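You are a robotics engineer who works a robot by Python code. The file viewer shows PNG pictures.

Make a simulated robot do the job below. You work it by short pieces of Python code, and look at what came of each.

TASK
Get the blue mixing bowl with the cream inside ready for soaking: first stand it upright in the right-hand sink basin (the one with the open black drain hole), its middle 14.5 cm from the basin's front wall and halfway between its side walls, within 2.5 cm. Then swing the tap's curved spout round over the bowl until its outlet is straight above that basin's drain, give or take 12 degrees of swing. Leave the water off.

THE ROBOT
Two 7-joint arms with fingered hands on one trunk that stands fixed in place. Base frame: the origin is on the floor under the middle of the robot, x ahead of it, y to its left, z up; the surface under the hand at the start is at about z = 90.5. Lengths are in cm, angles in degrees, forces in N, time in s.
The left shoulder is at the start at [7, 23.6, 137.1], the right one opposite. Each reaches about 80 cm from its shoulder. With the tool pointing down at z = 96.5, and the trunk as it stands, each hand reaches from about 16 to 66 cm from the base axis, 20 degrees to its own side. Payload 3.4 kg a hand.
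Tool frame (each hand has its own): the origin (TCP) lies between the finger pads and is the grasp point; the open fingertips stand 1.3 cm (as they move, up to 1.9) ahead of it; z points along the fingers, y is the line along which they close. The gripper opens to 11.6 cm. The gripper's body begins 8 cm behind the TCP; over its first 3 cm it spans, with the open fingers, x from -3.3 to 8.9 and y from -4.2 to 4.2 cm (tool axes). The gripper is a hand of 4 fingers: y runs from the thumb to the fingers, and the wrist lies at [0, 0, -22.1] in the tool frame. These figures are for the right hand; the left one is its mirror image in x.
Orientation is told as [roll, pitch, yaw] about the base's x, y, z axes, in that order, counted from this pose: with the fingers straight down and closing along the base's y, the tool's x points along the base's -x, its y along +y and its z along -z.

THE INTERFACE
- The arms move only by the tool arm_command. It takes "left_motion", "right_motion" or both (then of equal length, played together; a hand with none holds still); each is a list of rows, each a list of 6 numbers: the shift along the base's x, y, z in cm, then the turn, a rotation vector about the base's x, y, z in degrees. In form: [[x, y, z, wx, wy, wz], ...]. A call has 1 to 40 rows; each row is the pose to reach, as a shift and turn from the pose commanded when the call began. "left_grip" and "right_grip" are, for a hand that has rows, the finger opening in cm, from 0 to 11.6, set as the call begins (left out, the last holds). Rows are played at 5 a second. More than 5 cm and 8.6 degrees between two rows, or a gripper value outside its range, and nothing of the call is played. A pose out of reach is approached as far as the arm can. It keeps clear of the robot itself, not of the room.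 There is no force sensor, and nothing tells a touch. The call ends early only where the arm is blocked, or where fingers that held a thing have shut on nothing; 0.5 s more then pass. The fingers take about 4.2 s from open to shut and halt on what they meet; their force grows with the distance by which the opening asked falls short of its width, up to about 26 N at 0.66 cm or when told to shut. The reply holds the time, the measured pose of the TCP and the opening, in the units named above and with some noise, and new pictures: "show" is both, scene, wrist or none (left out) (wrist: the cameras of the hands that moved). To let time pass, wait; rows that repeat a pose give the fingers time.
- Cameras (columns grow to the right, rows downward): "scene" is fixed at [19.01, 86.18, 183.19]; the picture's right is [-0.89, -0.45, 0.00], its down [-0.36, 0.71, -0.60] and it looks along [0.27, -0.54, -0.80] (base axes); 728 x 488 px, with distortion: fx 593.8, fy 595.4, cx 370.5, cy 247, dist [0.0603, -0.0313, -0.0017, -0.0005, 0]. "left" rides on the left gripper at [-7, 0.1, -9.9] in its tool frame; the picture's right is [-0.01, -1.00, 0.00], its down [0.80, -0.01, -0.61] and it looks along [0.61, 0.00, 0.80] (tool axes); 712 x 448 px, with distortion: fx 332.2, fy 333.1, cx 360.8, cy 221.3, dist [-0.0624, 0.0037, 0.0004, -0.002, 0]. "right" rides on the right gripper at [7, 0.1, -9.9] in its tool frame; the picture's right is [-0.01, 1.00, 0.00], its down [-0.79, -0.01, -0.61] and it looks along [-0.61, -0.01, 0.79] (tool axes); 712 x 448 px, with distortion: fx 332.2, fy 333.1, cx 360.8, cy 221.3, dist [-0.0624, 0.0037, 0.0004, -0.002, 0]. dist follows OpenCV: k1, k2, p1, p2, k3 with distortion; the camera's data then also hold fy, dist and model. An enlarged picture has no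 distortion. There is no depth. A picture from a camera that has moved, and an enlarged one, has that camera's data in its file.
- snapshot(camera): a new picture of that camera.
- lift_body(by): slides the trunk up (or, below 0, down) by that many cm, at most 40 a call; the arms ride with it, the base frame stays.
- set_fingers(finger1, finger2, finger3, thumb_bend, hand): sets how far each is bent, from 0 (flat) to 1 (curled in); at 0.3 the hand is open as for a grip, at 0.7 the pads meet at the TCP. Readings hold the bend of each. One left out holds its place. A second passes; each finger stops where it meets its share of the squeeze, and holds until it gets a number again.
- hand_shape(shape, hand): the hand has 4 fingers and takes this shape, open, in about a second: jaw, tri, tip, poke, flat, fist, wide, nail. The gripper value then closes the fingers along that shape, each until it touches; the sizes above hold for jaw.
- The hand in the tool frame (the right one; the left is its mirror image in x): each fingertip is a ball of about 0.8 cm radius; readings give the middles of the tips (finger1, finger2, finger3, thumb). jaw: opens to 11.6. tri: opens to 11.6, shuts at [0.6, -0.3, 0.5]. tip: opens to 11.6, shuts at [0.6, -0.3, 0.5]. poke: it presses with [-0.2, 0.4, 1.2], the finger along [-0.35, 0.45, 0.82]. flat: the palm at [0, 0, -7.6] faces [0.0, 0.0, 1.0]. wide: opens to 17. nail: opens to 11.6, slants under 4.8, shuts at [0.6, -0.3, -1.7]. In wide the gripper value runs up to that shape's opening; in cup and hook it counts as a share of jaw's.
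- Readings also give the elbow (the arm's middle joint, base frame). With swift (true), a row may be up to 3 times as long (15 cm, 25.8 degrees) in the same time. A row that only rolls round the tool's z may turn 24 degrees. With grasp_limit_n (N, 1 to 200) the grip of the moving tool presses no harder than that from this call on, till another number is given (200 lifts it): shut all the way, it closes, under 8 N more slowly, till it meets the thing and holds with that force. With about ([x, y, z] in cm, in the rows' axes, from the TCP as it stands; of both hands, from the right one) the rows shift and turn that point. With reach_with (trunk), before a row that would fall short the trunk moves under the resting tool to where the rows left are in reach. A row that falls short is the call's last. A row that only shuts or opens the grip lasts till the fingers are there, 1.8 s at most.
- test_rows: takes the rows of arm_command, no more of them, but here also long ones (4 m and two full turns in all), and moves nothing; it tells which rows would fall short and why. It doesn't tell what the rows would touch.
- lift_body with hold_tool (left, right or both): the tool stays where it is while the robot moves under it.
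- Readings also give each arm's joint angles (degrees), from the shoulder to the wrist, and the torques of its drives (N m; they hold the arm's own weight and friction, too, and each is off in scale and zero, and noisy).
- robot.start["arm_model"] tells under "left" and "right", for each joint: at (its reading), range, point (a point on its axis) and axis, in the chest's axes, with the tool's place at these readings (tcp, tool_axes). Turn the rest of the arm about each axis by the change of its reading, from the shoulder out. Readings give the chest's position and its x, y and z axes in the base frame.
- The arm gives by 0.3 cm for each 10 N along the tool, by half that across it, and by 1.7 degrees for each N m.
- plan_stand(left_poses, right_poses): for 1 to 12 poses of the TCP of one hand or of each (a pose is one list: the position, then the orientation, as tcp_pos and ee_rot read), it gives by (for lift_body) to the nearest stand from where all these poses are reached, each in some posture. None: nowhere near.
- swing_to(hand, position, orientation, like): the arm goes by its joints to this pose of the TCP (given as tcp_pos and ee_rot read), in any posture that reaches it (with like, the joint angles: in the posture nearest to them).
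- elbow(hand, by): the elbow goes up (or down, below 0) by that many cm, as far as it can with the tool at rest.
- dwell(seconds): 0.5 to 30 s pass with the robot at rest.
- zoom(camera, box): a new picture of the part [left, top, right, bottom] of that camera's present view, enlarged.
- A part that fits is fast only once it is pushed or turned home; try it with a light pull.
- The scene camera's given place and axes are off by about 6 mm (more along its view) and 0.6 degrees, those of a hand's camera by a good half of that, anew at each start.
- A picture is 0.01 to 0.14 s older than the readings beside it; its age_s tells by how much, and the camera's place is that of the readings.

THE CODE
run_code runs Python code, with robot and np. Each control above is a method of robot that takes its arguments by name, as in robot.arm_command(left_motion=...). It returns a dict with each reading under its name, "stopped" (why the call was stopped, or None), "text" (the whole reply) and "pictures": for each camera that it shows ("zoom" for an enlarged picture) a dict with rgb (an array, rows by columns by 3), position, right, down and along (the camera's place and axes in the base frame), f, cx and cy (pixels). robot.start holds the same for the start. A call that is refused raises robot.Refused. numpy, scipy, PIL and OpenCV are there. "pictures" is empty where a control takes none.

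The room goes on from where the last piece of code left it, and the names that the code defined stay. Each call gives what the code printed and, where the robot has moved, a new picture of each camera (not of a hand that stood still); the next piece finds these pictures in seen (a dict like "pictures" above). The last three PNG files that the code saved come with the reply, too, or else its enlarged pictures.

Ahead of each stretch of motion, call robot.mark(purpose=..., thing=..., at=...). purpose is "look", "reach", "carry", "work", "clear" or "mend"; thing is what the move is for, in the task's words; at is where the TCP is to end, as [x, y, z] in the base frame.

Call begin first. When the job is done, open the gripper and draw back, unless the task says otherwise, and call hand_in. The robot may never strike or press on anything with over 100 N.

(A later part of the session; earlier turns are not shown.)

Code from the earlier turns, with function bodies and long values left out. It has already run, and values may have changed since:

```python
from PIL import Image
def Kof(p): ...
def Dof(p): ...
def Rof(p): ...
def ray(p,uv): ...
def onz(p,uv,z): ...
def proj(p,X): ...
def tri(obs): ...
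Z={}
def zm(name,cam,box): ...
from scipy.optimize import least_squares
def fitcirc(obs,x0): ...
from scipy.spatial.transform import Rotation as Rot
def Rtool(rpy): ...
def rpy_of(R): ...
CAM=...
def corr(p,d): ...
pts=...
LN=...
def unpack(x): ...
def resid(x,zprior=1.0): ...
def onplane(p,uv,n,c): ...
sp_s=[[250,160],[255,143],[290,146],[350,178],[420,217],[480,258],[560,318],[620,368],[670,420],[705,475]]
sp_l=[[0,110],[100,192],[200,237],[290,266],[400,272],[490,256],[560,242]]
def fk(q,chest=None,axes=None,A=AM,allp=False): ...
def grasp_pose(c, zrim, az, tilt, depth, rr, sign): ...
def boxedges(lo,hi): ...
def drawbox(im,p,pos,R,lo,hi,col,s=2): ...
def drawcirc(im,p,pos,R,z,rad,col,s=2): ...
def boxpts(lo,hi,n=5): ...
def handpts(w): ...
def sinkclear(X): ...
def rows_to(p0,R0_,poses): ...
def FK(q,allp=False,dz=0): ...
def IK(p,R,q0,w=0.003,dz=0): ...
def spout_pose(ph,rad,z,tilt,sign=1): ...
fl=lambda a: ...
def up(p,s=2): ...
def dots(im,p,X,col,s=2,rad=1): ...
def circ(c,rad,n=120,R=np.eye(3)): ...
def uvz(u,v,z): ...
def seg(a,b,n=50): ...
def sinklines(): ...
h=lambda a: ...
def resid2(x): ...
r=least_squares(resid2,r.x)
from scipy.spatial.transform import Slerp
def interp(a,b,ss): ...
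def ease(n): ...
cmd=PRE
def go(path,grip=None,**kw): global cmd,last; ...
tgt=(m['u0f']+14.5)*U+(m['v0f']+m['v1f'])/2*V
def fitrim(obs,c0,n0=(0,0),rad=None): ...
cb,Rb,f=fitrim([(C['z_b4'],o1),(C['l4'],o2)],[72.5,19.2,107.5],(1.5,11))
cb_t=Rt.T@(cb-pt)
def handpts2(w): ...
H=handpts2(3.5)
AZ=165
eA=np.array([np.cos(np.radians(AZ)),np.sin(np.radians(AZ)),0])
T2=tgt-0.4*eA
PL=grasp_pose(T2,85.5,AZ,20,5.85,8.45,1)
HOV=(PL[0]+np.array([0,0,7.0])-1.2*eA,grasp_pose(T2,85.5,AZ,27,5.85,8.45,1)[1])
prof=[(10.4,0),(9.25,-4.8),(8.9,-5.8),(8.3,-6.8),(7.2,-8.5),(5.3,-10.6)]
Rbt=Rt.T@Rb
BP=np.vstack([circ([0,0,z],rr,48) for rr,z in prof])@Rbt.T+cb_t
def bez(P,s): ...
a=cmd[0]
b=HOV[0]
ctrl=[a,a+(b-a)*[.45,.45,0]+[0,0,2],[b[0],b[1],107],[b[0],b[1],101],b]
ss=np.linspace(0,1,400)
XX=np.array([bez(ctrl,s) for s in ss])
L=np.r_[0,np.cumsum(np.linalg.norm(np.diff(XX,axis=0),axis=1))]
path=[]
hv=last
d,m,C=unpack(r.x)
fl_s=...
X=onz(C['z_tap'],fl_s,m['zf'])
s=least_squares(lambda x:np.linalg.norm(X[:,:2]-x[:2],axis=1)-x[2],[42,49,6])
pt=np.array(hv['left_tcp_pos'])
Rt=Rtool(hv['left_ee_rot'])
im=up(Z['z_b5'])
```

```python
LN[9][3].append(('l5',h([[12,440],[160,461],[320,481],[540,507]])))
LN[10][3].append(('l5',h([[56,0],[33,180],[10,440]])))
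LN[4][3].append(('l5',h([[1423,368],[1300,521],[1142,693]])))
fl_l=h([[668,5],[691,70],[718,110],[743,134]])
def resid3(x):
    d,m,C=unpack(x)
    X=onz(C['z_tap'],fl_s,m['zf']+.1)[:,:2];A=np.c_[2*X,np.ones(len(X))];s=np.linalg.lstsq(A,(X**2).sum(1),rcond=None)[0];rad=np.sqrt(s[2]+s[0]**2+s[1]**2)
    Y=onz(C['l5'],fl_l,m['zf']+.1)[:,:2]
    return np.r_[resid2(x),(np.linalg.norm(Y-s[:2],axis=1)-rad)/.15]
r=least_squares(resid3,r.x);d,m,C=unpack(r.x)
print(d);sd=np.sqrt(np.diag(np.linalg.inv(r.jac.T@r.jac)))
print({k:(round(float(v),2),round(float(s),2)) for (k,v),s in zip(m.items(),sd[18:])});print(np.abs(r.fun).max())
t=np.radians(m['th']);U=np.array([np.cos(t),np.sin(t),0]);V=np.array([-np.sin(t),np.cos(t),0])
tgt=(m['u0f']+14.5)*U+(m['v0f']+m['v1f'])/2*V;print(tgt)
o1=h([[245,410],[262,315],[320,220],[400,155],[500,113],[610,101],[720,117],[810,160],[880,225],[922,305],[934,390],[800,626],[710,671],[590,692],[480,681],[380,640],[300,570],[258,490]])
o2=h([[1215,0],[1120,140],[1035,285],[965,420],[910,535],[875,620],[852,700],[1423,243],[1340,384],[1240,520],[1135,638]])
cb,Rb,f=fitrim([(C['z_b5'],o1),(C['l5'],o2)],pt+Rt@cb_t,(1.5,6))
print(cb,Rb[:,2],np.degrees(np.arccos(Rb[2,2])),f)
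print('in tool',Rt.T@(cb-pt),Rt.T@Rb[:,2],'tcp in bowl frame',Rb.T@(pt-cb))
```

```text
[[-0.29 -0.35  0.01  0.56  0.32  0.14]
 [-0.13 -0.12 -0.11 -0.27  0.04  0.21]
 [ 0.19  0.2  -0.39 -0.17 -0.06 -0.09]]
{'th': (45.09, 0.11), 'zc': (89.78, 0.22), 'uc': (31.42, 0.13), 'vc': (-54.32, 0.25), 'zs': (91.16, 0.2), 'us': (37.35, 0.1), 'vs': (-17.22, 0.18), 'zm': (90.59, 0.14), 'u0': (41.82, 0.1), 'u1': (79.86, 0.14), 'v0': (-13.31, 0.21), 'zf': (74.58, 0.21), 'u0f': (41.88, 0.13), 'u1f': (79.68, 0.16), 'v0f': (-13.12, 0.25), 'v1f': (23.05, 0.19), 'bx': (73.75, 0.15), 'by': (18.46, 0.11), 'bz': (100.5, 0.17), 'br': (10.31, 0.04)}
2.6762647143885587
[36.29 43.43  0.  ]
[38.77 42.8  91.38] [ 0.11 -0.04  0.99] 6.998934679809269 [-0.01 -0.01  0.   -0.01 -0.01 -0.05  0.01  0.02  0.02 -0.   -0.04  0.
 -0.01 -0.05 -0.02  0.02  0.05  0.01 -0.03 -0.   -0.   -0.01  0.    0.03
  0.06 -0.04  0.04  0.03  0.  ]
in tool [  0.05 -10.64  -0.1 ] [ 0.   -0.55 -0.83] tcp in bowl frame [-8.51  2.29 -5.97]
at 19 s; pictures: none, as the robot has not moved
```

```python
T2=tgt-0.2*eA
PL=grasp_pose(T2,85.3,AZ,21,5.9,8.55,1)
MID=(PL[0]+np.array([0,0,2.9])-1.2*eA,PL[1])
path=interp(cmd,MID,[.1,.3,.55,.8,1.0])
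for al in np.radians([9.3,6.5,4,2,0.7,0]):
    dx=13.7*np.cos(al)-4.7*np.sin(al)-13.7;dz=13.7*np.sin(al)+4.7*np.cos(al)-4.7
    path.append((PL[0]+dx*eA+[0,0,dz],PL[1]))
for p,R in path: print(p,round(sinkclear(p+H@R.T).min(),1))
robot.mark(purpose='carry',thing='blue mixing bowl',at=fl(PL[0]))
go(path)
```

```text
[29.61 45.23 86.22] 3.5
[29.56 45.25 85.34] 3.3
[29.5  45.26 84.26] 3.1
[29.43 45.27 83.17] 2.9
[29.38 45.28 82.3 ] 2.8
[29.13 45.35 81.55] 2.3
[28.82 45.43 80.92] 1.9
[28.57 45.5  80.34] 1.7
[28.39 45.55 79.88] 1.5
[28.28 45.58 79.57] 1.4
[28.22 45.59 79.4 ] 1.4
stopped None {'clock': 21.4, 'left_tcp_pos': [28.4, 45.56, 79.33], 'left_ee_rot': [-21.4, -0.3, 75.2], 'left_width': 0.38, 'left_bend': [0.71, 0.72, 0.7, 0.69], 'left_fingertips': [[-1.88, 0.6, 0.26], [1.94, 0.54, 0.38], [1.94, -0.94, 0.38], [-1.94, -0.77, 0.31]], 'left_joint angles': [-26.8, 31.0, 14.8, 74.4, -118.9, 44.6, -51.4], 'left_joint torques': [0.97, 6.53, 3.6, 4.22, 0.25, -0.29, -0.06], 'left_elbow': [-1.06, 38.49, 115.31]}
aim [28.22 45.59 79.4 ] [-21.   0.  75.]
at 21 s; pictures: scene, left
```

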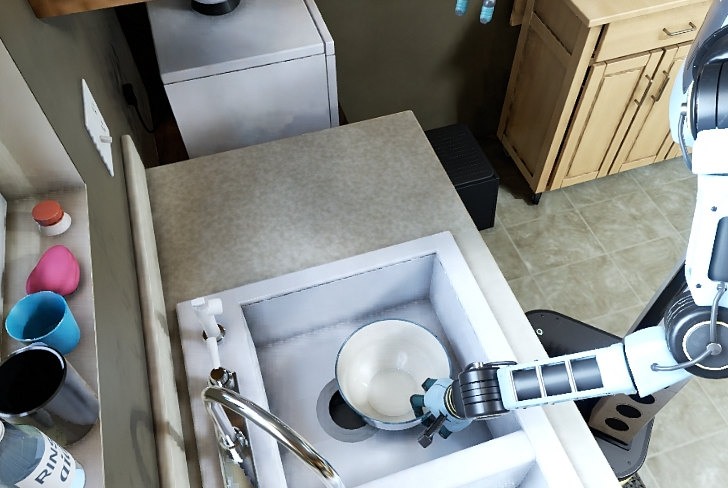

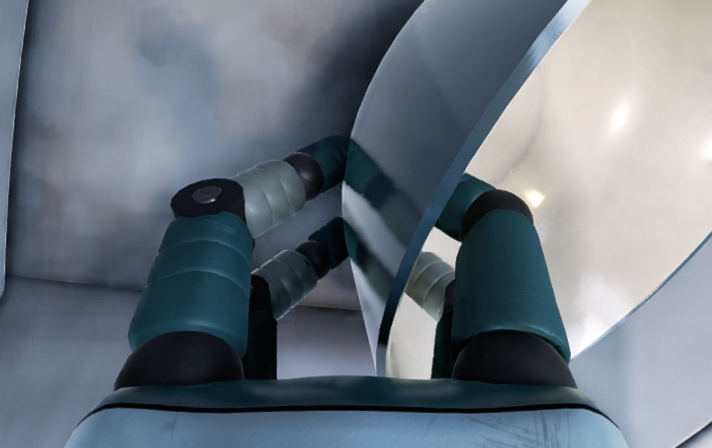

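```python
Z['l6']=seen['left'];CAM['l6']=2;dn=last
zm('z_b6','scene',[315,305,495,445]);CAM['z_b6']=0
Image.fromarray(up(Z['z_b6'])).save('b.png')
Image.fromarray(up(Z['l6'])).save('a.png')
```

```text
z_b6 (485, 728, 3) 2076.2 243.8 -202.0 [ 0.27 -0.54 -0.8 ]
at 21 s; pictures: z_b6.png, b.png, a.png
```

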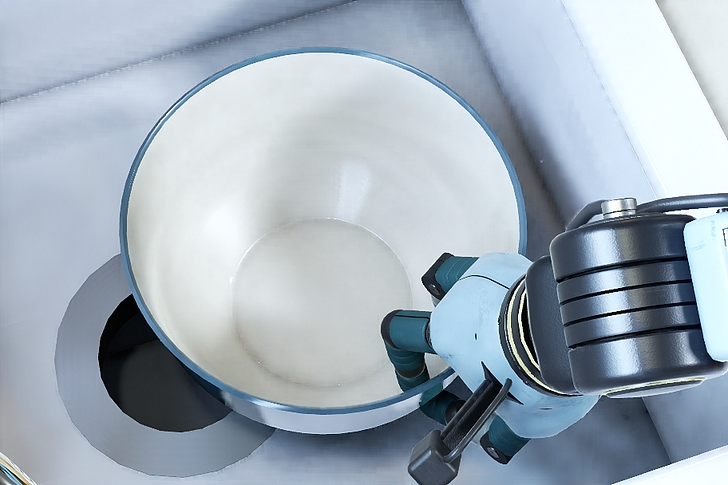

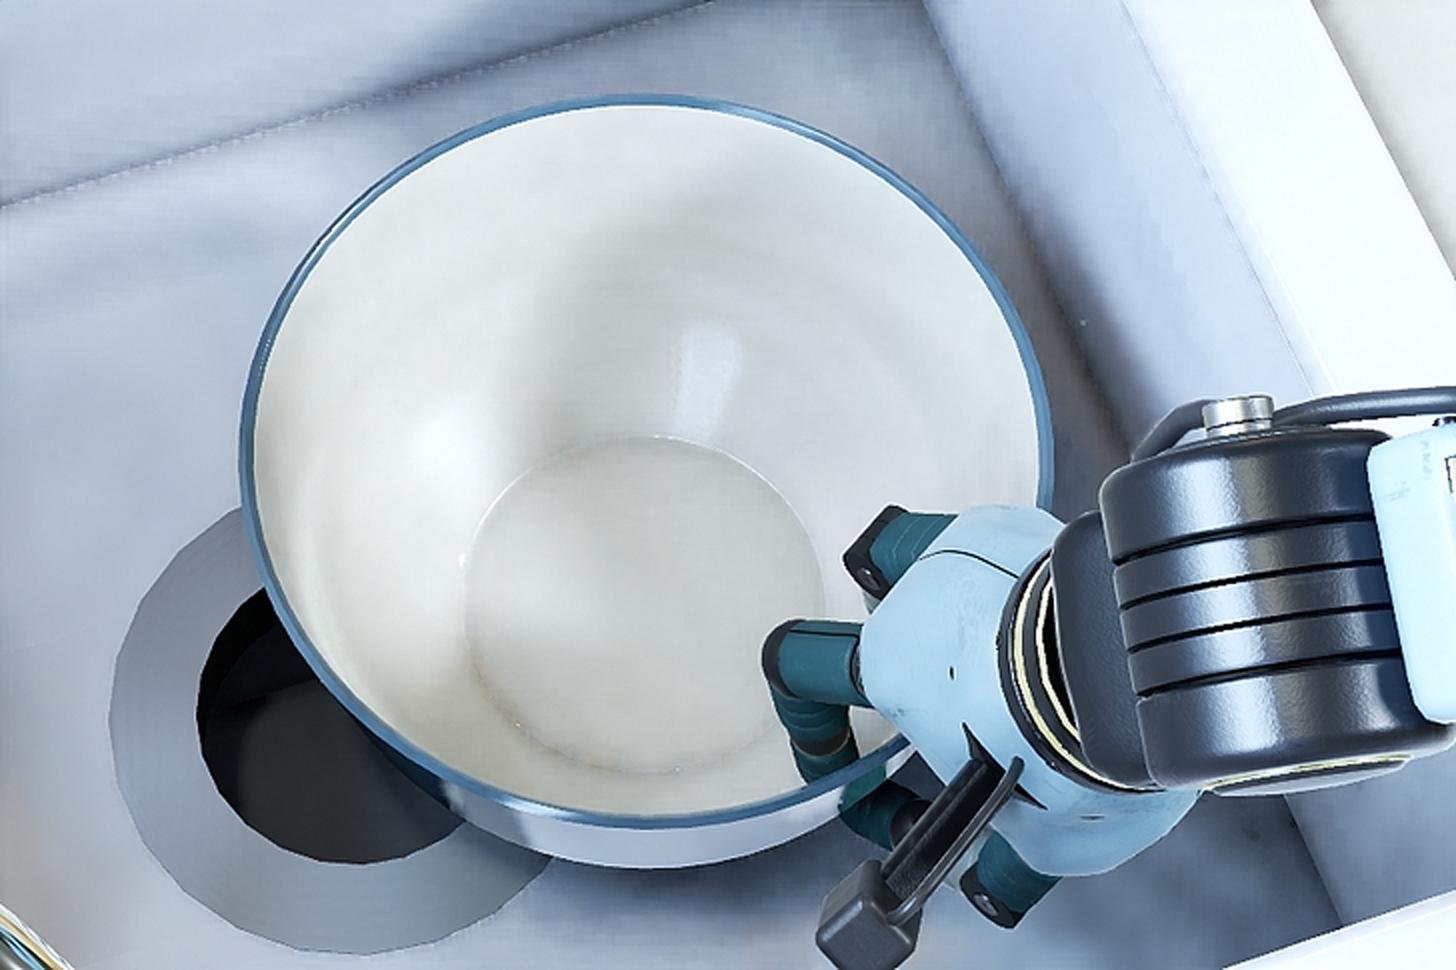

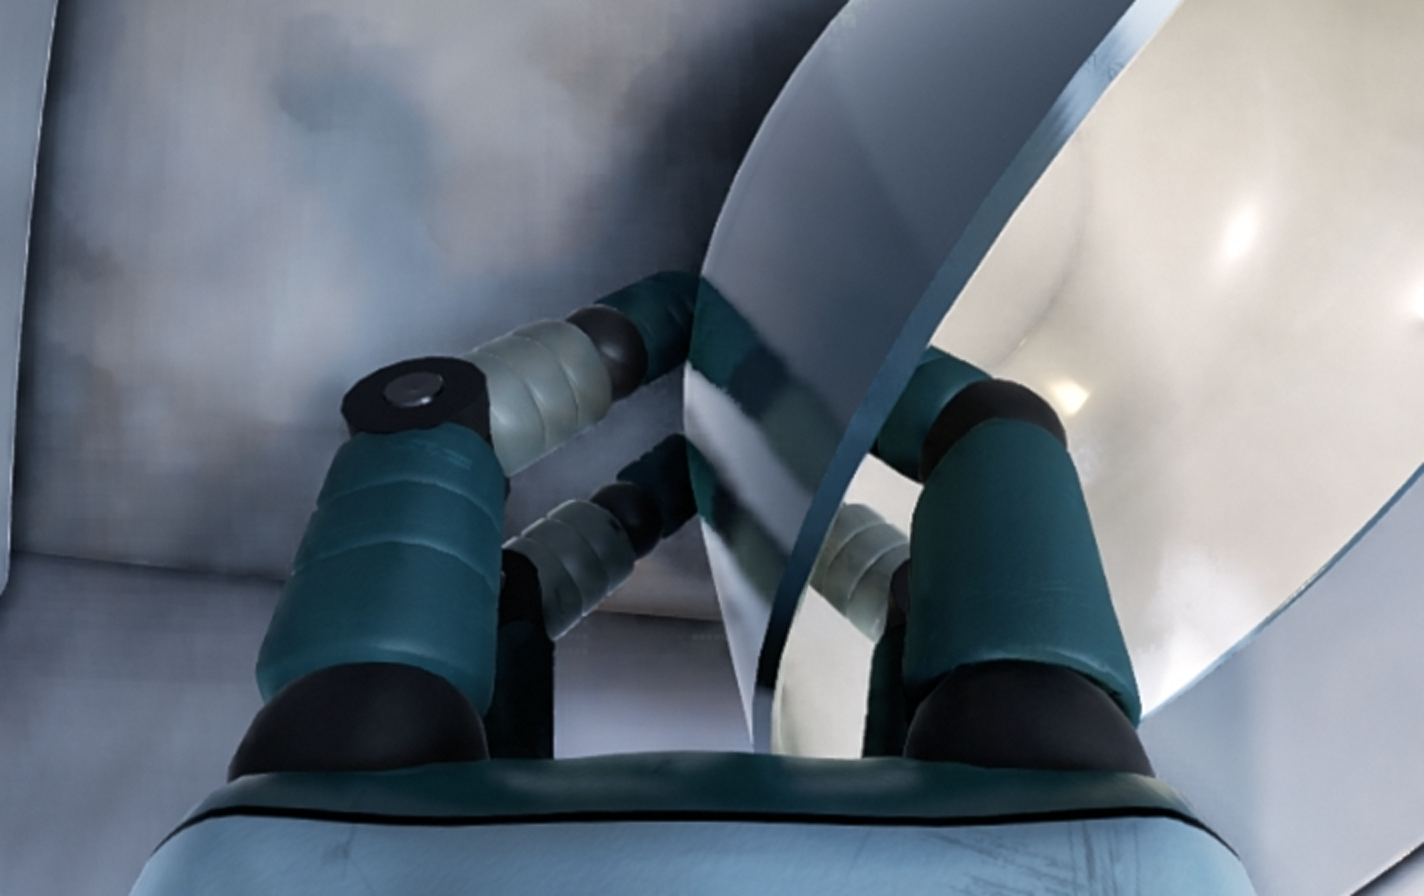

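```python
d,m,C=unpack(r.x)
o1=h([[246,460],[265,345],[325,240],[415,162],[520,114],[640,99],[760,115],[870,163],[960,242],[1020,340],[1045,450],[890,748],[790,799],[640,822],[520,805],[410,752],[315,660],[262,560]])
o2=h([[1157,0],[1045,145],[950,280],[870,420],[812,540],[778,630],[763,710],[1423,470],[1330,563],[1240,644],[1145,718]])
cb,Rb,f=fitrim([(C['z_b6'],o1),(C['l6'],o2)],[36.5,43.4,85.3],(.5,1))
print(cb,Rb[:,2],np.degrees(np.arccos(Rb[2,2])),f)
foot=cb-10.6*Rb[:,2];print(foot,'from front',foot@U-m['u0f'],'off middle',foot@V-(m['v0f']+m['v1f'])/2)
F_,_=tri([(C[n],uv) for n,uv in pts['F']]);G_,_=tri([(C[n],uv) for n,uv in pts['G']]);E_,_=tri([(C[n],uv) for n,uv in pts['E']]);print(F_@U,F_@V,G_@U,E_)
up_=(F_@U+G_@U)/2
X=onplane(C['z_tap2'],[[327,297],[333,303],[300,250],[270,200],[343,330]],U,up_);print(X@V)
piv=up_*U+(X@V).mean()*V;print('pivot',piv,np.degrees(np.arctan2(*(E_-piv)[[1,0]]))%360,np.linalg.norm((E_-piv)[:2]))
for ph in [173,174,175]:
    e=np.array([np.cos(np.radians(ph)),np.sin(np.radians(ph)),0]);n=np.array([-e[1],e[0],0])
    print(ph)
    for nm,uv in [('z_tap2',sp_s),('z_l3',sp_l)]:
        X=onplane(C[nm],uv,n,piv@n);print('  ',[(round(float(a),1),round(float(b),1)) for a,b in zip((X-piv)@e,X[:,2])])
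```

```text
[37.   43.01 84.68] [ 0.03 -0.03  1.  ] 2.3455692618787802 [-0.03 -0.03 -0.03 -0.04 -0.01 -0.05 -0.03 -0.01 -0.05 -0.06 -0.06 -0.13
 -0.1  -0.07  0.    0.   -0.02 -0.    0.02 -0.    0.   -0.01  0.    0.06
  0.13  0.01 -0.02  0.02  0.11]
[36.72 43.35 74.09] from front 14.74526902550975 off middle -0.3672409911818839
85.04499874791239 1.9354213488910785 85.02158299608492 [42.23 49.32 74.57]
[11.96 11.65 12.04 12.26 12.25]
pivot [51.51 68.72  0.  ] 244.42087405275163 21.501686341996706
173
   [(0.0, 110.8), (1.1, 113.7), (3.5, 116.6), (6.3, 117.9), (9.4, 119.1), (11.8, 119.2), (14.8, 118.8), (16.9, 117.9), (18.6, 116.0), (19.7, 112.3)]
   [(16.6, 115.6), (17.9, 114.6), (18.8, 113.2), (19.4, 111.6), (19.9, 109.1), (20.0, 106.6), (20.0, 104.4)]
174
   [(0.0, 110.8), (1.1, 113.6), (3.3, 116.3), (6.1, 117.3), (9.2, 118.3), (11.5, 118.3), (14.4, 117.6), (16.6, 116.5), (18.2, 114.4), (19.3, 110.5)]
   [(16.6, 115.9), (17.8, 114.9), (18.7, 113.5), (19.4, 112.0), (19.8, 109.5), (19.9, 107.0), (19.9, 104.8)]
175
   [(0.0, 110.8), (1.0, 113.5), (3.2, 116.0), (5.9, 116.9), (8.9, 117.6), (11.2, 117.4), (14.1, 116.4), (16.2, 115.2), (17.9, 112.8), (19.0, 108.7)]
   [(16.5, 116.2), (17.8, 115.2), (18.6, 113.8), (19.3, 112.3), (19.7, 109.9), (19.8, 107.4), (19.8, 105.3)]
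at 21 s; pictures: none, as the robot has not moved
```

```python
PH0=174.7;PH1=244.4
sprof=np.array([(0,95),(0,110.8),(1,113.5),(3.2,116.1),(6,117),(9,117.8),(11.3,117.7),(14.2,116.8),(16.4,115.8),(17.9,114.5),(18.7,113.3),(19.4,111.5),(19.8,109.5),(19.8,105)])
sprof=np.vstack([np.linspace(a,b,8,endpoint=False) for a,b in zip(sprof[:-1],sprof[1:])]+[sprof[-1:]])
def spoutpts(ph):
    e=np.array([np.cos(np.radians(ph)),np.sin(np.radians(ph)),0]);return piv+np.outer(sprof[:,0],e)+np.outer(sprof[:,1],[0,0,1])
from scipy.spatial import cKDTree
TL=33
def sp_grasp(ph,back=0):
    p,R=spout_pose(ph,16.2,115.8,TL);return p-R[:,2]*back,R
SPRE=sp_grasp(PH0,6.5)
a=cmd[0]+[0,0,-.35];b=SPRE[0]
ctrl=[a,a+[-3.0,0.8,12],[26.5,46,112],[27.5,50,127],[30,64,125],b]
XX=np.array([bez(ctrl,s) for s in ss]);L=np.r_[0,np.cumsum(np.linalg.norm(np.diff(XX,axis=0),axis=1))];print(L[-1])
path=[(a,cmd[1])]*4
sl=Slerp([0,1],Rot.from_matrix([cmd[1],SPRE[1]]))
N=28
for i,s in enumerate(ease(N)):
    p=np.array([np.interp(s*L[-1],L,XX[:,k]) for k in range(3)])
    w=np.clip((i+1-8)/(N-8),0,1);w=w*w*(3-2*w)
    path.append((p,sl(w).as_matrix()))
H=handpts2(6.5);T=cKDTree(spoutpts(PH0))
TB=cKDTree(np.vstack([circ(cb+[0,0,z],rr,200) for rr,z in zip(np.interp(np.arange(0,10.6,.3),[-p[1] for p in prof],[p[0] for p in prof]),-np.arange(0,10.6,.3))]))
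for p,R in path[3:]: print(p,rpy_of(R),round(sinkclear(p+H@R.T).min(),1),round(T.query(p+H@R.T)[0].min()-1.1,1),round(TB.query(p+handpts2(3)@R.T)[0].min(),1))
arc=[sp_grasp(x) for x in np.linspace(PH0,PH1,7)]
print(robot.test_rows(left_motion=rows_to(*cmd,path+arc+[sp_grasp(PH1,10)]))['text'])
```

```text
60.498764374621125
[28.22 45.59 79.05] [-21.   0.  75.] 0.7 20.2 0.8
[28.17 45.61 79.27] [-21.   0.  75.] 0.9 20.1 0.9
[28.02 45.65 79.91] [-21.   0.  75.] 1.2 19.7 1.1
[27.81 45.71 80.94] [-21.   0.  75.] 1.0 19.0 1.2
[27.56 45.77 82.33] [-21.   0.  75.] 1.3 18.2 1.2
[27.31 45.85 84.06] [-21.   0.  75.] 1.6 17.3 1.3
[27.08 45.94 86.09] [-21.   0.  75.] 2.2 16.4 1.1
[26.88 46.05 88.38] [-21.   0.  75.] 2.5 15.6 2.2
[26.72 46.19 90.92] [-21.   0.  75.] 2.5 15.1 4.4
[26.61 46.37 93.65] [-21.04  -0.3   74.48] 3.6 14.8 7.0
[26.56 46.61 96.54] [-21.14  -1.14  73.01] 4.7 14.6 9.8
[26.55 46.94 99.56] [-21.26  -2.49  70.69] 6.5 14.4 12.7
[ 26.6   47.38 102.67] [-21.33  -4.27  67.62] 9.0 14.1 15.7
[ 26.71  47.97 105.81] [-21.29  -6.42  63.9 ] 11.9 13.9 18.8
[ 26.88  48.73 108.95] [-21.07  -8.87  59.63] 14.6 13.9 21.9
[ 27.11  49.73 112.02] [-20.61 -11.54  54.87] 17.3 14.2 24.9
[ 27.41  51.   114.94] [-19.86 -14.34  49.71] 20.0 14.7 27.8
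[ 27.78  52.59 117.61] [-18.79 -17.17  44.22] 22.6 13.2 30.5
[ 28.21  54.54 119.9 ] [-17.39 -19.95  38.46] 24.8 11.6 33.0
[ 28.71  56.81 121.64] [-15.67 -22.58  32.52] 26.6 10.1 35.0
[ 29.24  59.25 122.74] [-13.67 -24.97  26.51] 27.8 8.6 36.6
[ 29.77  61.68 123.24] [-11.46 -27.08  20.55] 28.4 7.3 37.3
[ 30.26  63.93 123.27] [ -9.14 -28.85  14.79] 28.5 6.4 37.7
[ 30.7   65.91 122.99] [ -6.83 -30.26   9.4 ] 28.3 5.7 37.8
[ 31.09  67.56 122.56] [ -4.66 -31.34   4.58] 28.0 5.4 37.7
[ 31.41  68.85 122.08] [ -2.78 -32.11   0.51] 27.6 5.1 37.7
[ 31.65  69.78 121.65] [ -1.3  -32.62  -2.61] 27.3 5.1 37.6
[ 31.8   70.35 121.36] [ -0.34 -32.91  -4.6 ] 27.0 5.1 37.5
[ 31.86  70.54 121.25] [  0.  -33.   -5.3] 26.9 5.2 37.5
every row is in reach
left fingertips at the last pose, as now bent (base frame): [[42.4, 51.0, 125.0], [41.1, 48.2, 122.8], [42.4, 47.6, 122.8], [43.6, 50.4, 125.0]]
at 21 s; pictures: scene
```

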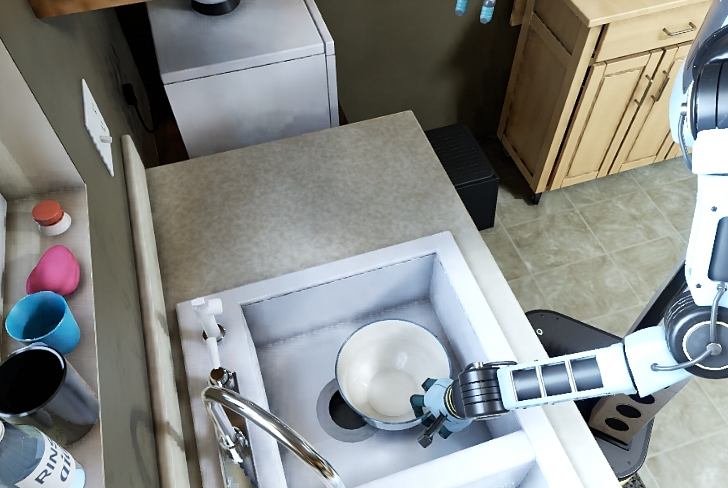

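```python
robot.mark(purpose='clear',thing='blue mixing bowl',at=fl(a))
go([(a,cmd[1])]*3,4.0)
ctrl[1]=a+[-2.2,0.6,12]
XX=np.array([bez(ctrl,s) for s in ss]);L=np.r_[0,np.cumsum(np.linalg.norm(np.diff(XX,axis=0),axis=1))]
path=[]
for i,s in enumerate(ease(N)):
    p=np.array([np.interp(s*L[-1],L,XX[:,k]) for k in range(3)])
    w=np.clip((i+1-8)/(N-8),0,1);w=w*w*(3-2*w)
    path.append((p,sl(w).as_matrix()))
if last['stopped'] is None and last['left_width']>2.2:
    robot.mark(purpose='reach',thing="tap's curved spout",at=fl(sp_grasp(PH0)[0]))
    go(path,6.5)
```

```text
stopped None {'clock': 22.5, 'left_tcp_pos': [28.43, 45.41, 79.08], 'left_ee_rot': [-20.9, -0.5, 75.2], 'left_width': 4.1, 'left_bend': [0.56, 0.56, 0.57, 0.56], 'left_fingertips': [[-1.94, 2.85, 0.41], [1.86, 2.92, 0.55], [1.93, -2.76, 0.39], [-1.79, -2.72, 0.51]], 'left_joint angles': [-26.0, 31.0, 14.2, 73.5, -119.7, 44.6, -50.9], 'left_joint torques': [0.44, 6.34, 3.32, 3.42, 0.1, -0.26, -0.03], 'left_elbow': [-0.78, 38.31, 115.27]}
aim [28.22 45.59 79.05] [-21.   0.  75.]
stopped None {'clock': 28.8, 'left_tcp_pos': [31.71, 70.56, 121.03], 'left_ee_rot': [0.2, -33.0, -4.9], 'left_width': 6.41, 'left_bend': [0.48, 0.48, 0.48, 0.48], 'left_fingertips': [[-1.97, 4.01, 0.43], [1.87, 3.94, 0.52], [1.9, -3.96, 0.43], [-1.77, -4.13, 0.47]], 'left_joint angles': [-40.3, 70.9, 67.5, 57.6, -88.8, 84.5, -143.8], 'left_joint torques': [1.02, 10.0, 4.74, 2.8, 0.24, -0.36, 0.03], 'left_elbow': [3.74, 50.41, 131.57]}
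aim [ 31.86  70.54 121.25] [  0.  -33.   -5.3]
at 29 s; pictures: scene, left
```

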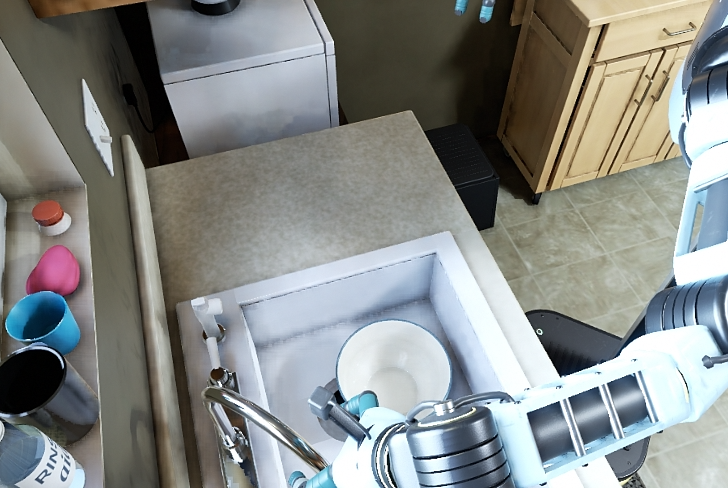

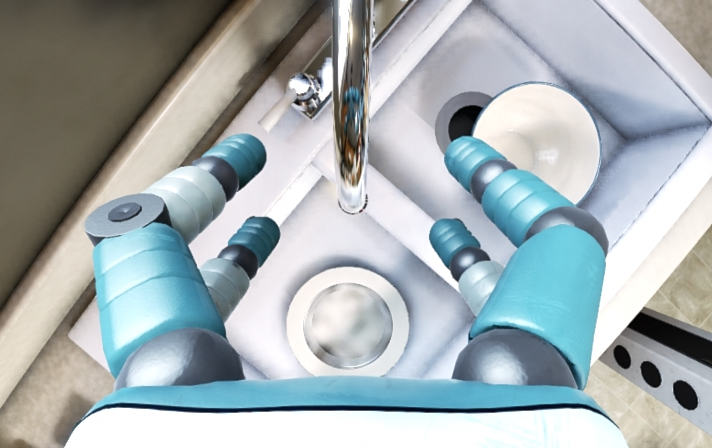

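```python
Z['l7']=seen['left'];CAM['l7']=2;Z['s7']=seen['scene'];CAM['s7']=0
zm('z_l7','left',[250,0,460,240]);CAM['z_l7']=2
d,m,C=unpack(r.x)
def spoutov(im,p,ph):
    n=np.array([-np.sin(np.radians(ph)),np.cos(np.radians(ph)),0]);X=spoutpts(ph)
    dots(im,p,X,(255,0,0),rad=2);dots(im,p,X+1.0*n,(255,0,255));dots(im,p,X-1.0*n,(255,0,255));dots(im,p,circ(X[-1],1.25,30),(0,0,255));dots(im,p,circ(X[-1]+[0,0,2.3],1.25,30),(0,0,255))
for nm,fn in (('l7','a.png'),('z_l7','b.png')):
    im=up(Z[nm]);spoutov(im,C[nm],PH0);dots(im,C[nm],sinklines(),(0,255,0));dots(im,C[nm],circ([*tgt[:2],85.0],m['br']),(255,0,0));Image.fromarray(im).save(fn)
```

```text
z_l7 (449, 712, 3) 601.8 365.9 415.0 [-0.07  0.   -1.  ]
at 29 s; pictures: z_l7.png, a.png, b.png
```

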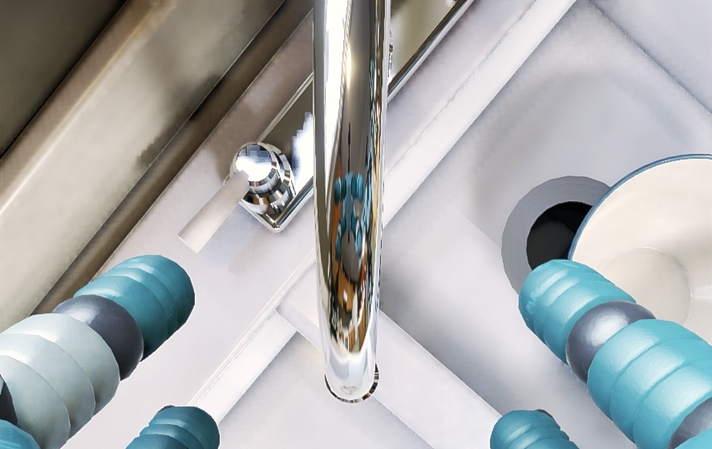

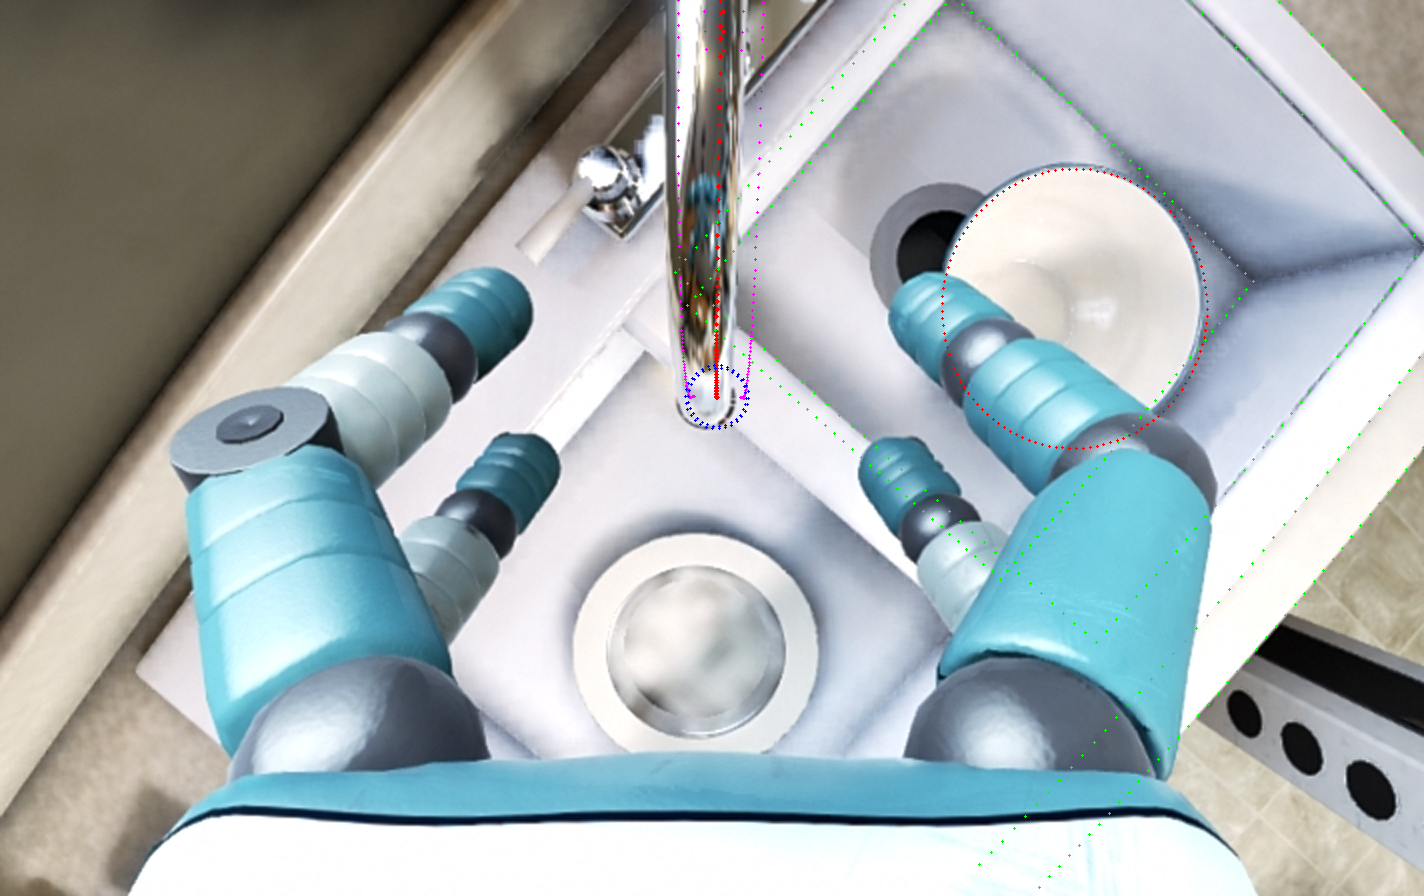

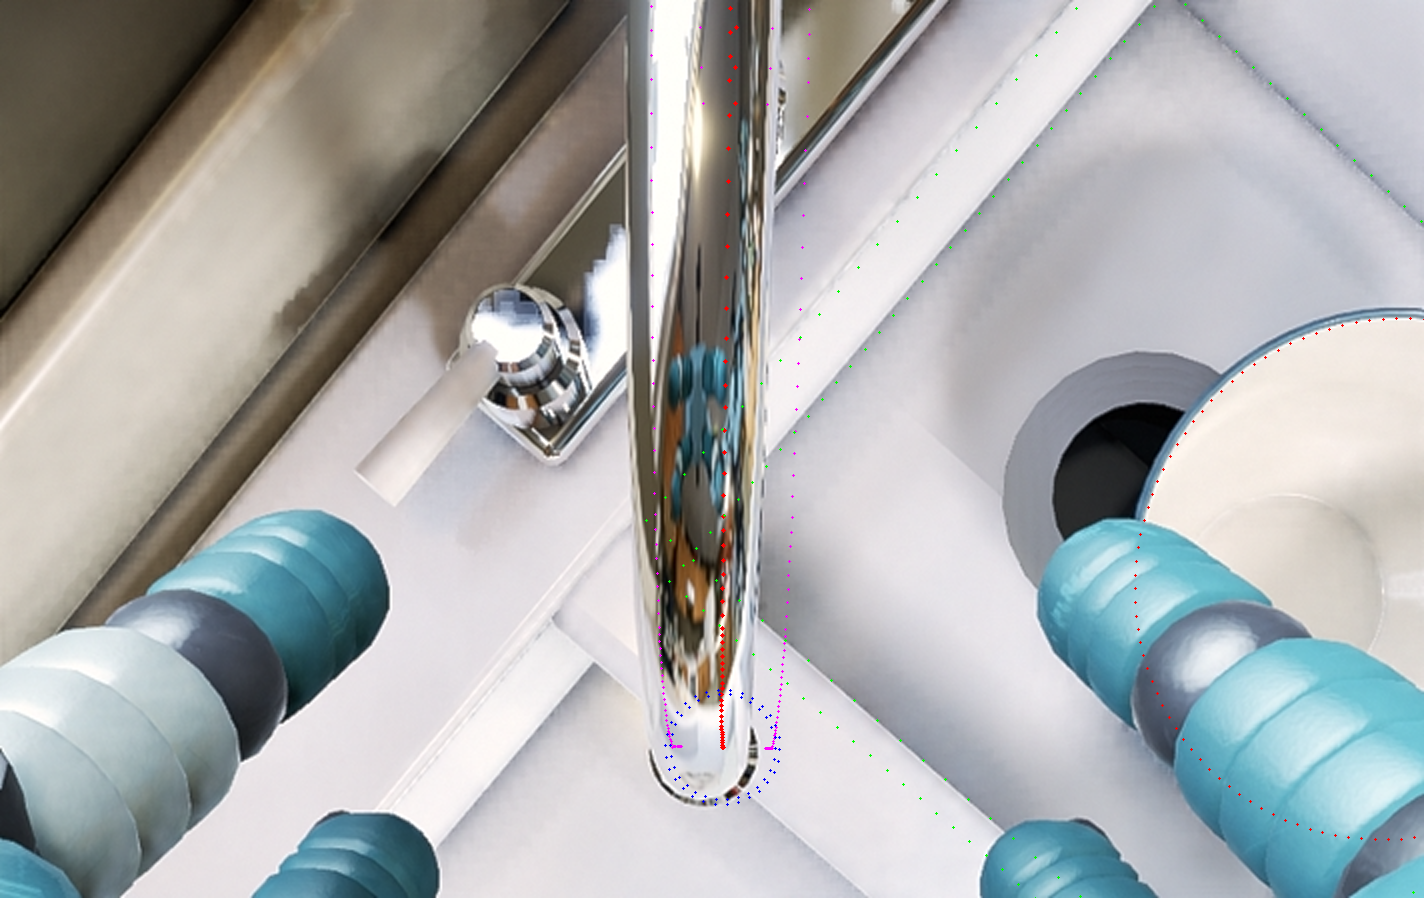

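```python
PH0=174.0
def sp_grasp(ph,back=0):
    p,R=spout_pose(ph,16.2,116.0,TL);return p-R[:,2]*(back-0.2),R
SG=sp_grasp(PH0)
robot.mark(purpose='reach',thing="tap's curved spout",at=fl(SG[0]))
go(interp(cmd,SG,ease(6)),3.6)
if last['stopped'] is None: go([cmd],0.0,grasp_limit_n=14)
```

```text
stopped None {'clock': 30.8, 'left_tcp_pos': [35.31, 70.27, 115.3], 'left_ee_rot': [0.6, -32.8, -5.8], 'left_width': 3.53, 'left_bend': [0.58, 0.58, 0.58, 0.58], 'left_fingertips': [[-1.89, 2.6, 0.37], [1.93, 2.6, 0.45], [1.87, -2.56, 0.45], [-1.79, -2.58, 0.52]], 'left_joint angles': [-33.7, 73.8, 47.2, 53.3, -80.9, 73.2, -146.4], 'left_joint torques': [2.28, 11.77, 4.58, 1.49, 0.31, -0.38, 0.0], 'left_elbow': [5.42, 50.47, 131.31]}
aim [ 35.51  70.4  115.83] [  0. -33.  -6.]
stopped None {'clock': 33.0, 'left_tcp_pos': [35.67, 70.28, 115.18], 'left_ee_rot': [0.6, -32.6, -5.6], 'left_width': 0.62, 'left_bend': [0.69, 0.66, 0.7, 0.74], 'left_fingertips': [[-1.95, 1.02, 0.31], [1.95, 1.48, 0.28], [1.91, -0.8, 0.43], [-1.82, -0.34, 0.3]], 'left_joint angles': [-33.8, 73.7, 47.2, 53.3, -80.8, 73.1, -146.4], 'left_joint torques': [3.82, 14.31, 7.61, 2.06, 0.68, -0.55, -0.08], 'left_elbow': [5.68, 50.11, 131.21]}
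aim [ 35.51  70.4  115.83] [  0. -33.  -6.]
at 33 s; pictures: scene, left
```

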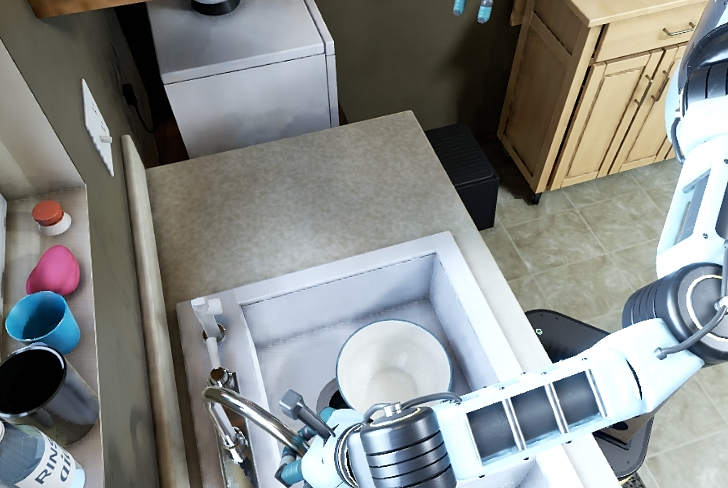

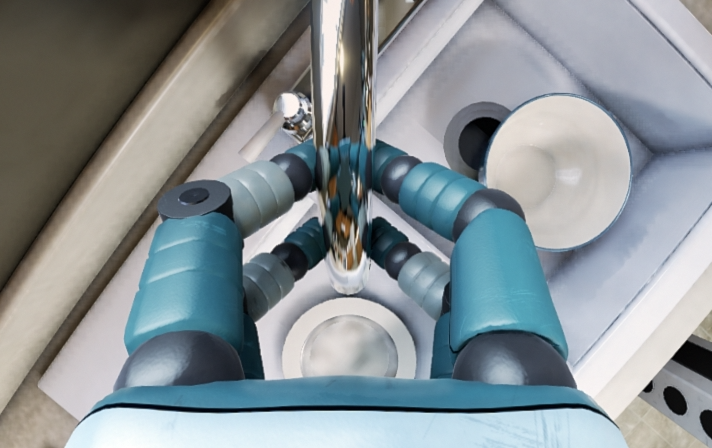

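```python
Z['l8']=seen['left'];CAM['l8']=2
PHE=PH1+0.8
path=[]
for s in ease(24):
    p,R=sp_grasp(PH0+s*(PHE-PH0));path.append((p+[0,0,-0.5*min(1,2*s)],R))
tr=robot.test_rows(left_motion=rows_to(*cmd,path))['text'];print(tr)
if tr.startswith('every row'):
    robot.mark(purpose='work',thing="tap's curved spout",at=fl(path[-1][0]))
    go(path)
```

```text
every row is in reach
left fingertips at the last pose, as now bent (base frame): [[44.6, 56.1, 116.1], [42.8, 53.4, 114.0], [44.9, 52.5, 114.0], [45.8, 55.5, 116.1]]
stopped None {'clock': 38.0, 'left_tcp_pos': [44.71, 54.59, 114.88], 'left_ee_rot': [-0.2, -33.2, 65.3], 'left_width': 0.55, 'left_bend': [0.7, 0.67, 0.71, 0.73], 'left_fingertips': [[-1.83, 0.83, 0.34], [1.85, 1.5, 0.3], [1.78, -0.63, 0.33], [-1.82, -0.34, 0.3]], 'left_joint angles': [-39.1, 89.6, 29.9, 102.9, -124.5, 75.5, -5.2], 'left_joint torques': [4.26, 8.27, 5.96, 3.89, 1.01, 0.12, -0.01], 'left_elbow': [9.75, 50.97, 136.26]}
aim [ 44.76  54.11 115.33] [  0.  -33.   65.2]
at 38 s; pictures: scene, left
```

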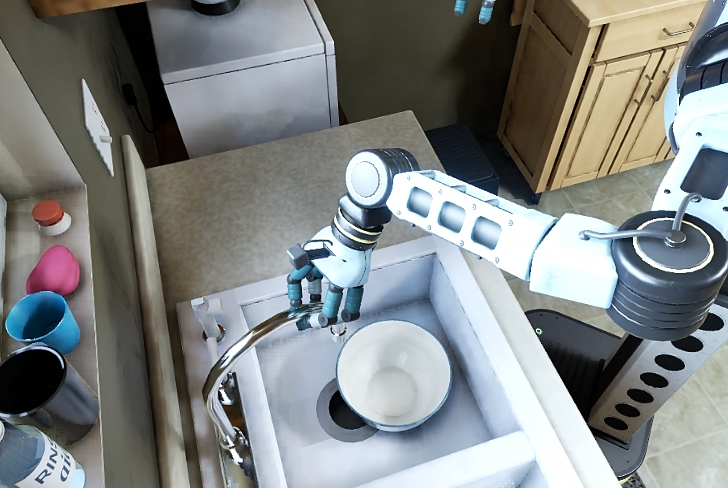

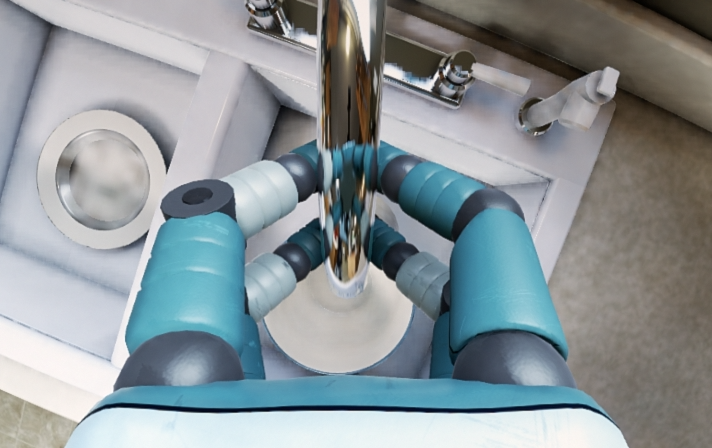

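```python
Z['l9']=seen['left'];CAM['l9']=2
zm('z_s9','scene',[190,280,460,470]);CAM['z_s9']=0
d,m,C=unpack(r.x)
for nm,fn in (('l9','a.png'),('z_s9','b.png')):
    im=up(Z[nm]);spoutov(im,C[nm],PH1);dots(im,C[nm],sinklines(),(0,255,0));dots(im,C[nm],circ([*tgt[:2],85.0],m['br']),(255,0,0));dots(im,C[nm],circ(E_,4.3,40),(255,255,0),rad=2);Image.fromarray(im).save(fn)
```

```text
z_s9 (485, 728, 3) 1531.8 480.1 -84.9 [ 0.27 -0.54 -0.8 ]
at 38 s; pictures: z_s9.png, a.png, b.png
```

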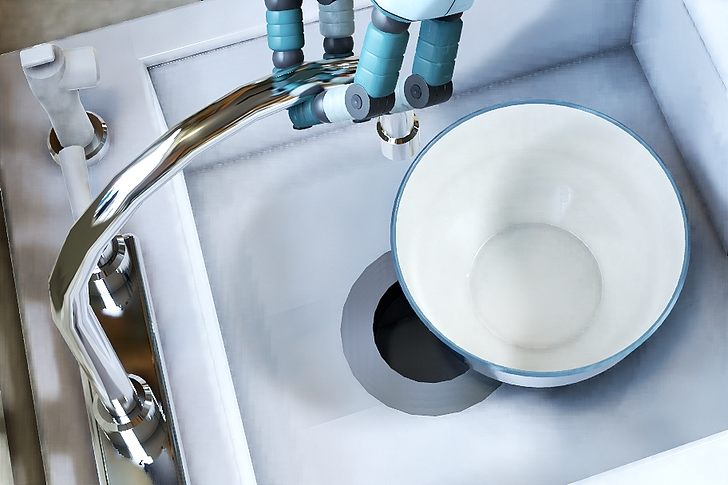

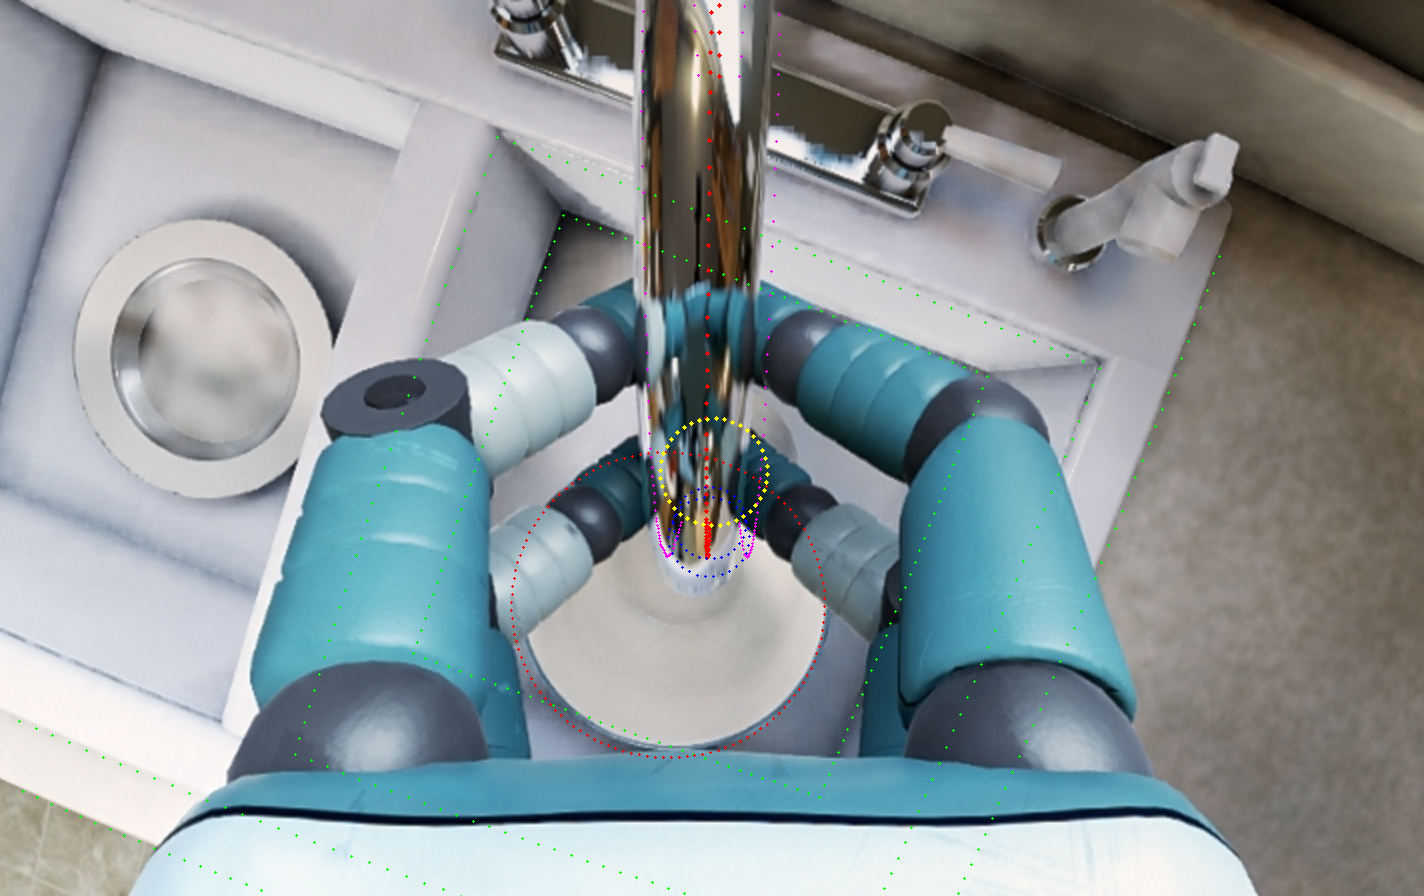

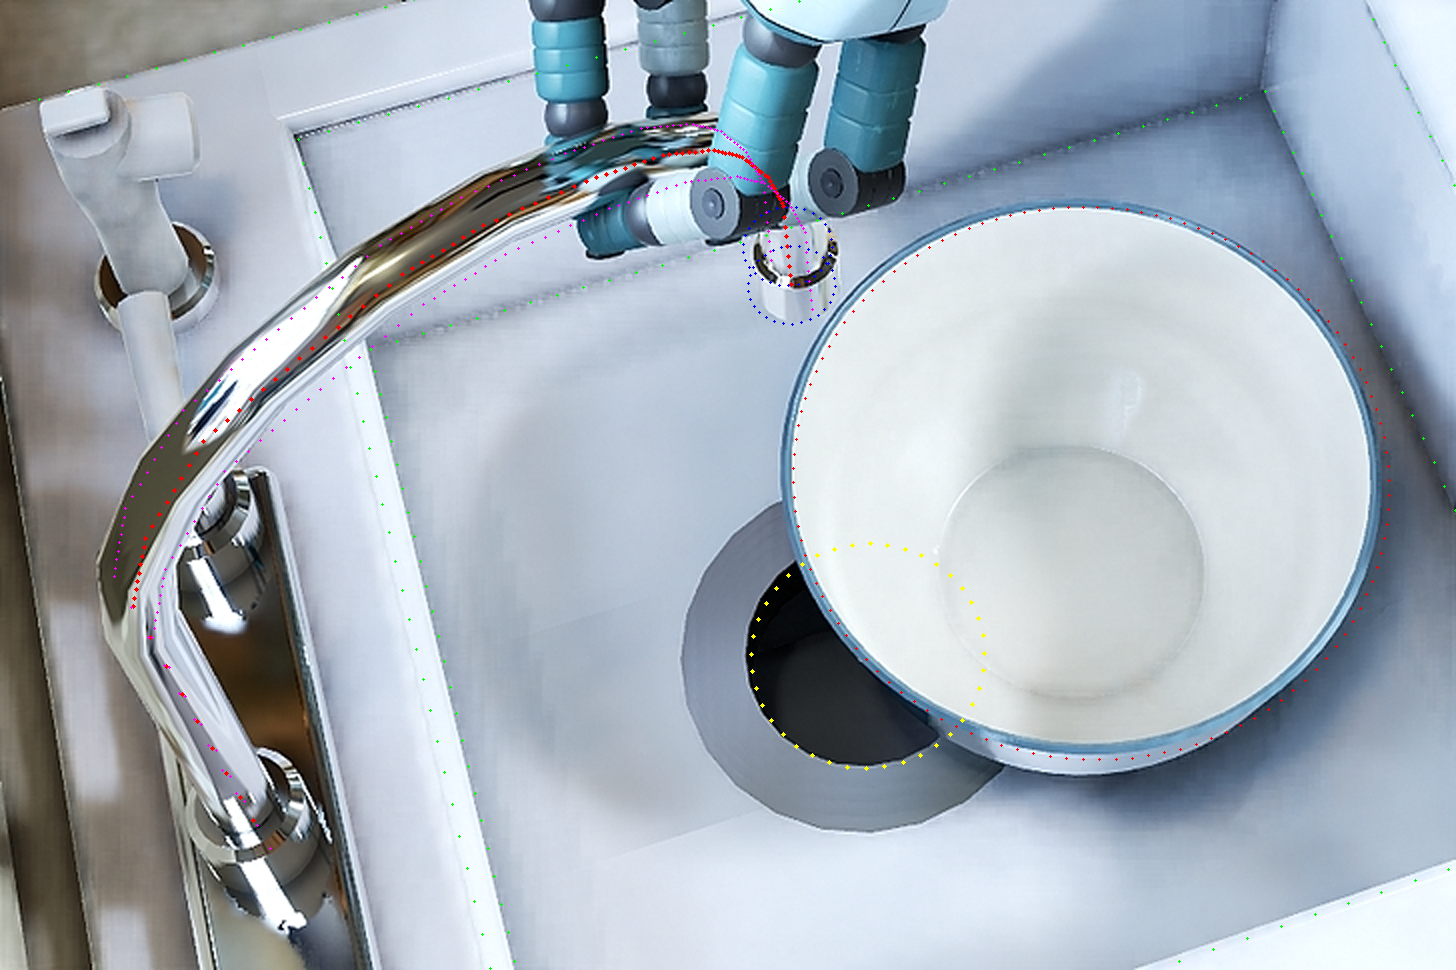

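```python
a=cmd[0];zt=cmd[1][:,2]
b=a-zt*16+np.array([-5,-3,-1.0])
ctrl=[a,a-zt*10,b]
path=[(bez(ctrl,s),cmd[1]) for s in ease(11)]
tr=robot.test_rows(left_motion=rows_to(*cmd,path))['text'];print(b,tr)
if tr.startswith('every row'):
    robot.mark(purpose='clear',thing="tap's curved spout",at=fl(b))
    go([cmd],4.5)
    if last['left_width']>3.5: go(path,9.0)
```

```text
[ 36.11  43.2  127.75] every row is in reach
left fingertips at the last pose, as now bent (base frame): [[36.1, 45.1, 128.5], [34.2, 42.5, 126.5], [36.1, 41.6, 126.5], [37.2, 44.5, 128.5]]
stopped None {'clock': 40.4, 'left_tcp_pos': [44.83, 54.06, 115.29], 'left_ee_rot': [0.0, -33.1, 65.1], 'left_width': 4.51, 'left_bend': [0.54, 0.55, 0.54, 0.55], 'left_fingertips': [[-1.91, 3.06, 0.56], [1.85, 3.11, 0.42], [1.91, -3.05, 0.54], [-1.72, -3.07, 0.49]], 'left_joint angles': [-39.8, 92.1, 29.5, 102.2, -122.7, 74.7, -4.1], 'left_joint torques': [4.76, 6.92, 6.02, -0.38, -0.46, -0.06, -0.03], 'left_elbow': [10.72, 50.73, 137.52]}
aim [ 44.76  54.11 115.33] [  0.  -33.   65.2]
stopped None {'clock': 42.9, 'left_tcp_pos': [36.36, 43.26, 127.57], 'left_ee_rot': [0.1, -33.3, 65.3], 'left_width': 9.08, 'left_bend': [0.39, 0.39, 0.39, 0.39], 'left_fingertips': [[-1.91, 5.3, 0.45], [1.81, 5.21, 0.5], [1.9, -5.3, 0.48], [-1.89, -5.29, 0.51]], 'left_joint angles': [-23.1, 79.3, 42.7, 131.8, -118.7, 113.8, -1.0], 'left_joint torques': [3.58, 7.74, 5.1, -0.36, -0.36, 0.01, 0.01], 'left_elbow': [7.51, 50.98, 133.48]}
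aim [ 36.11  43.2  127.75] [  0.  -33.   65.2]
at 43 s; pictures: scene, left
```

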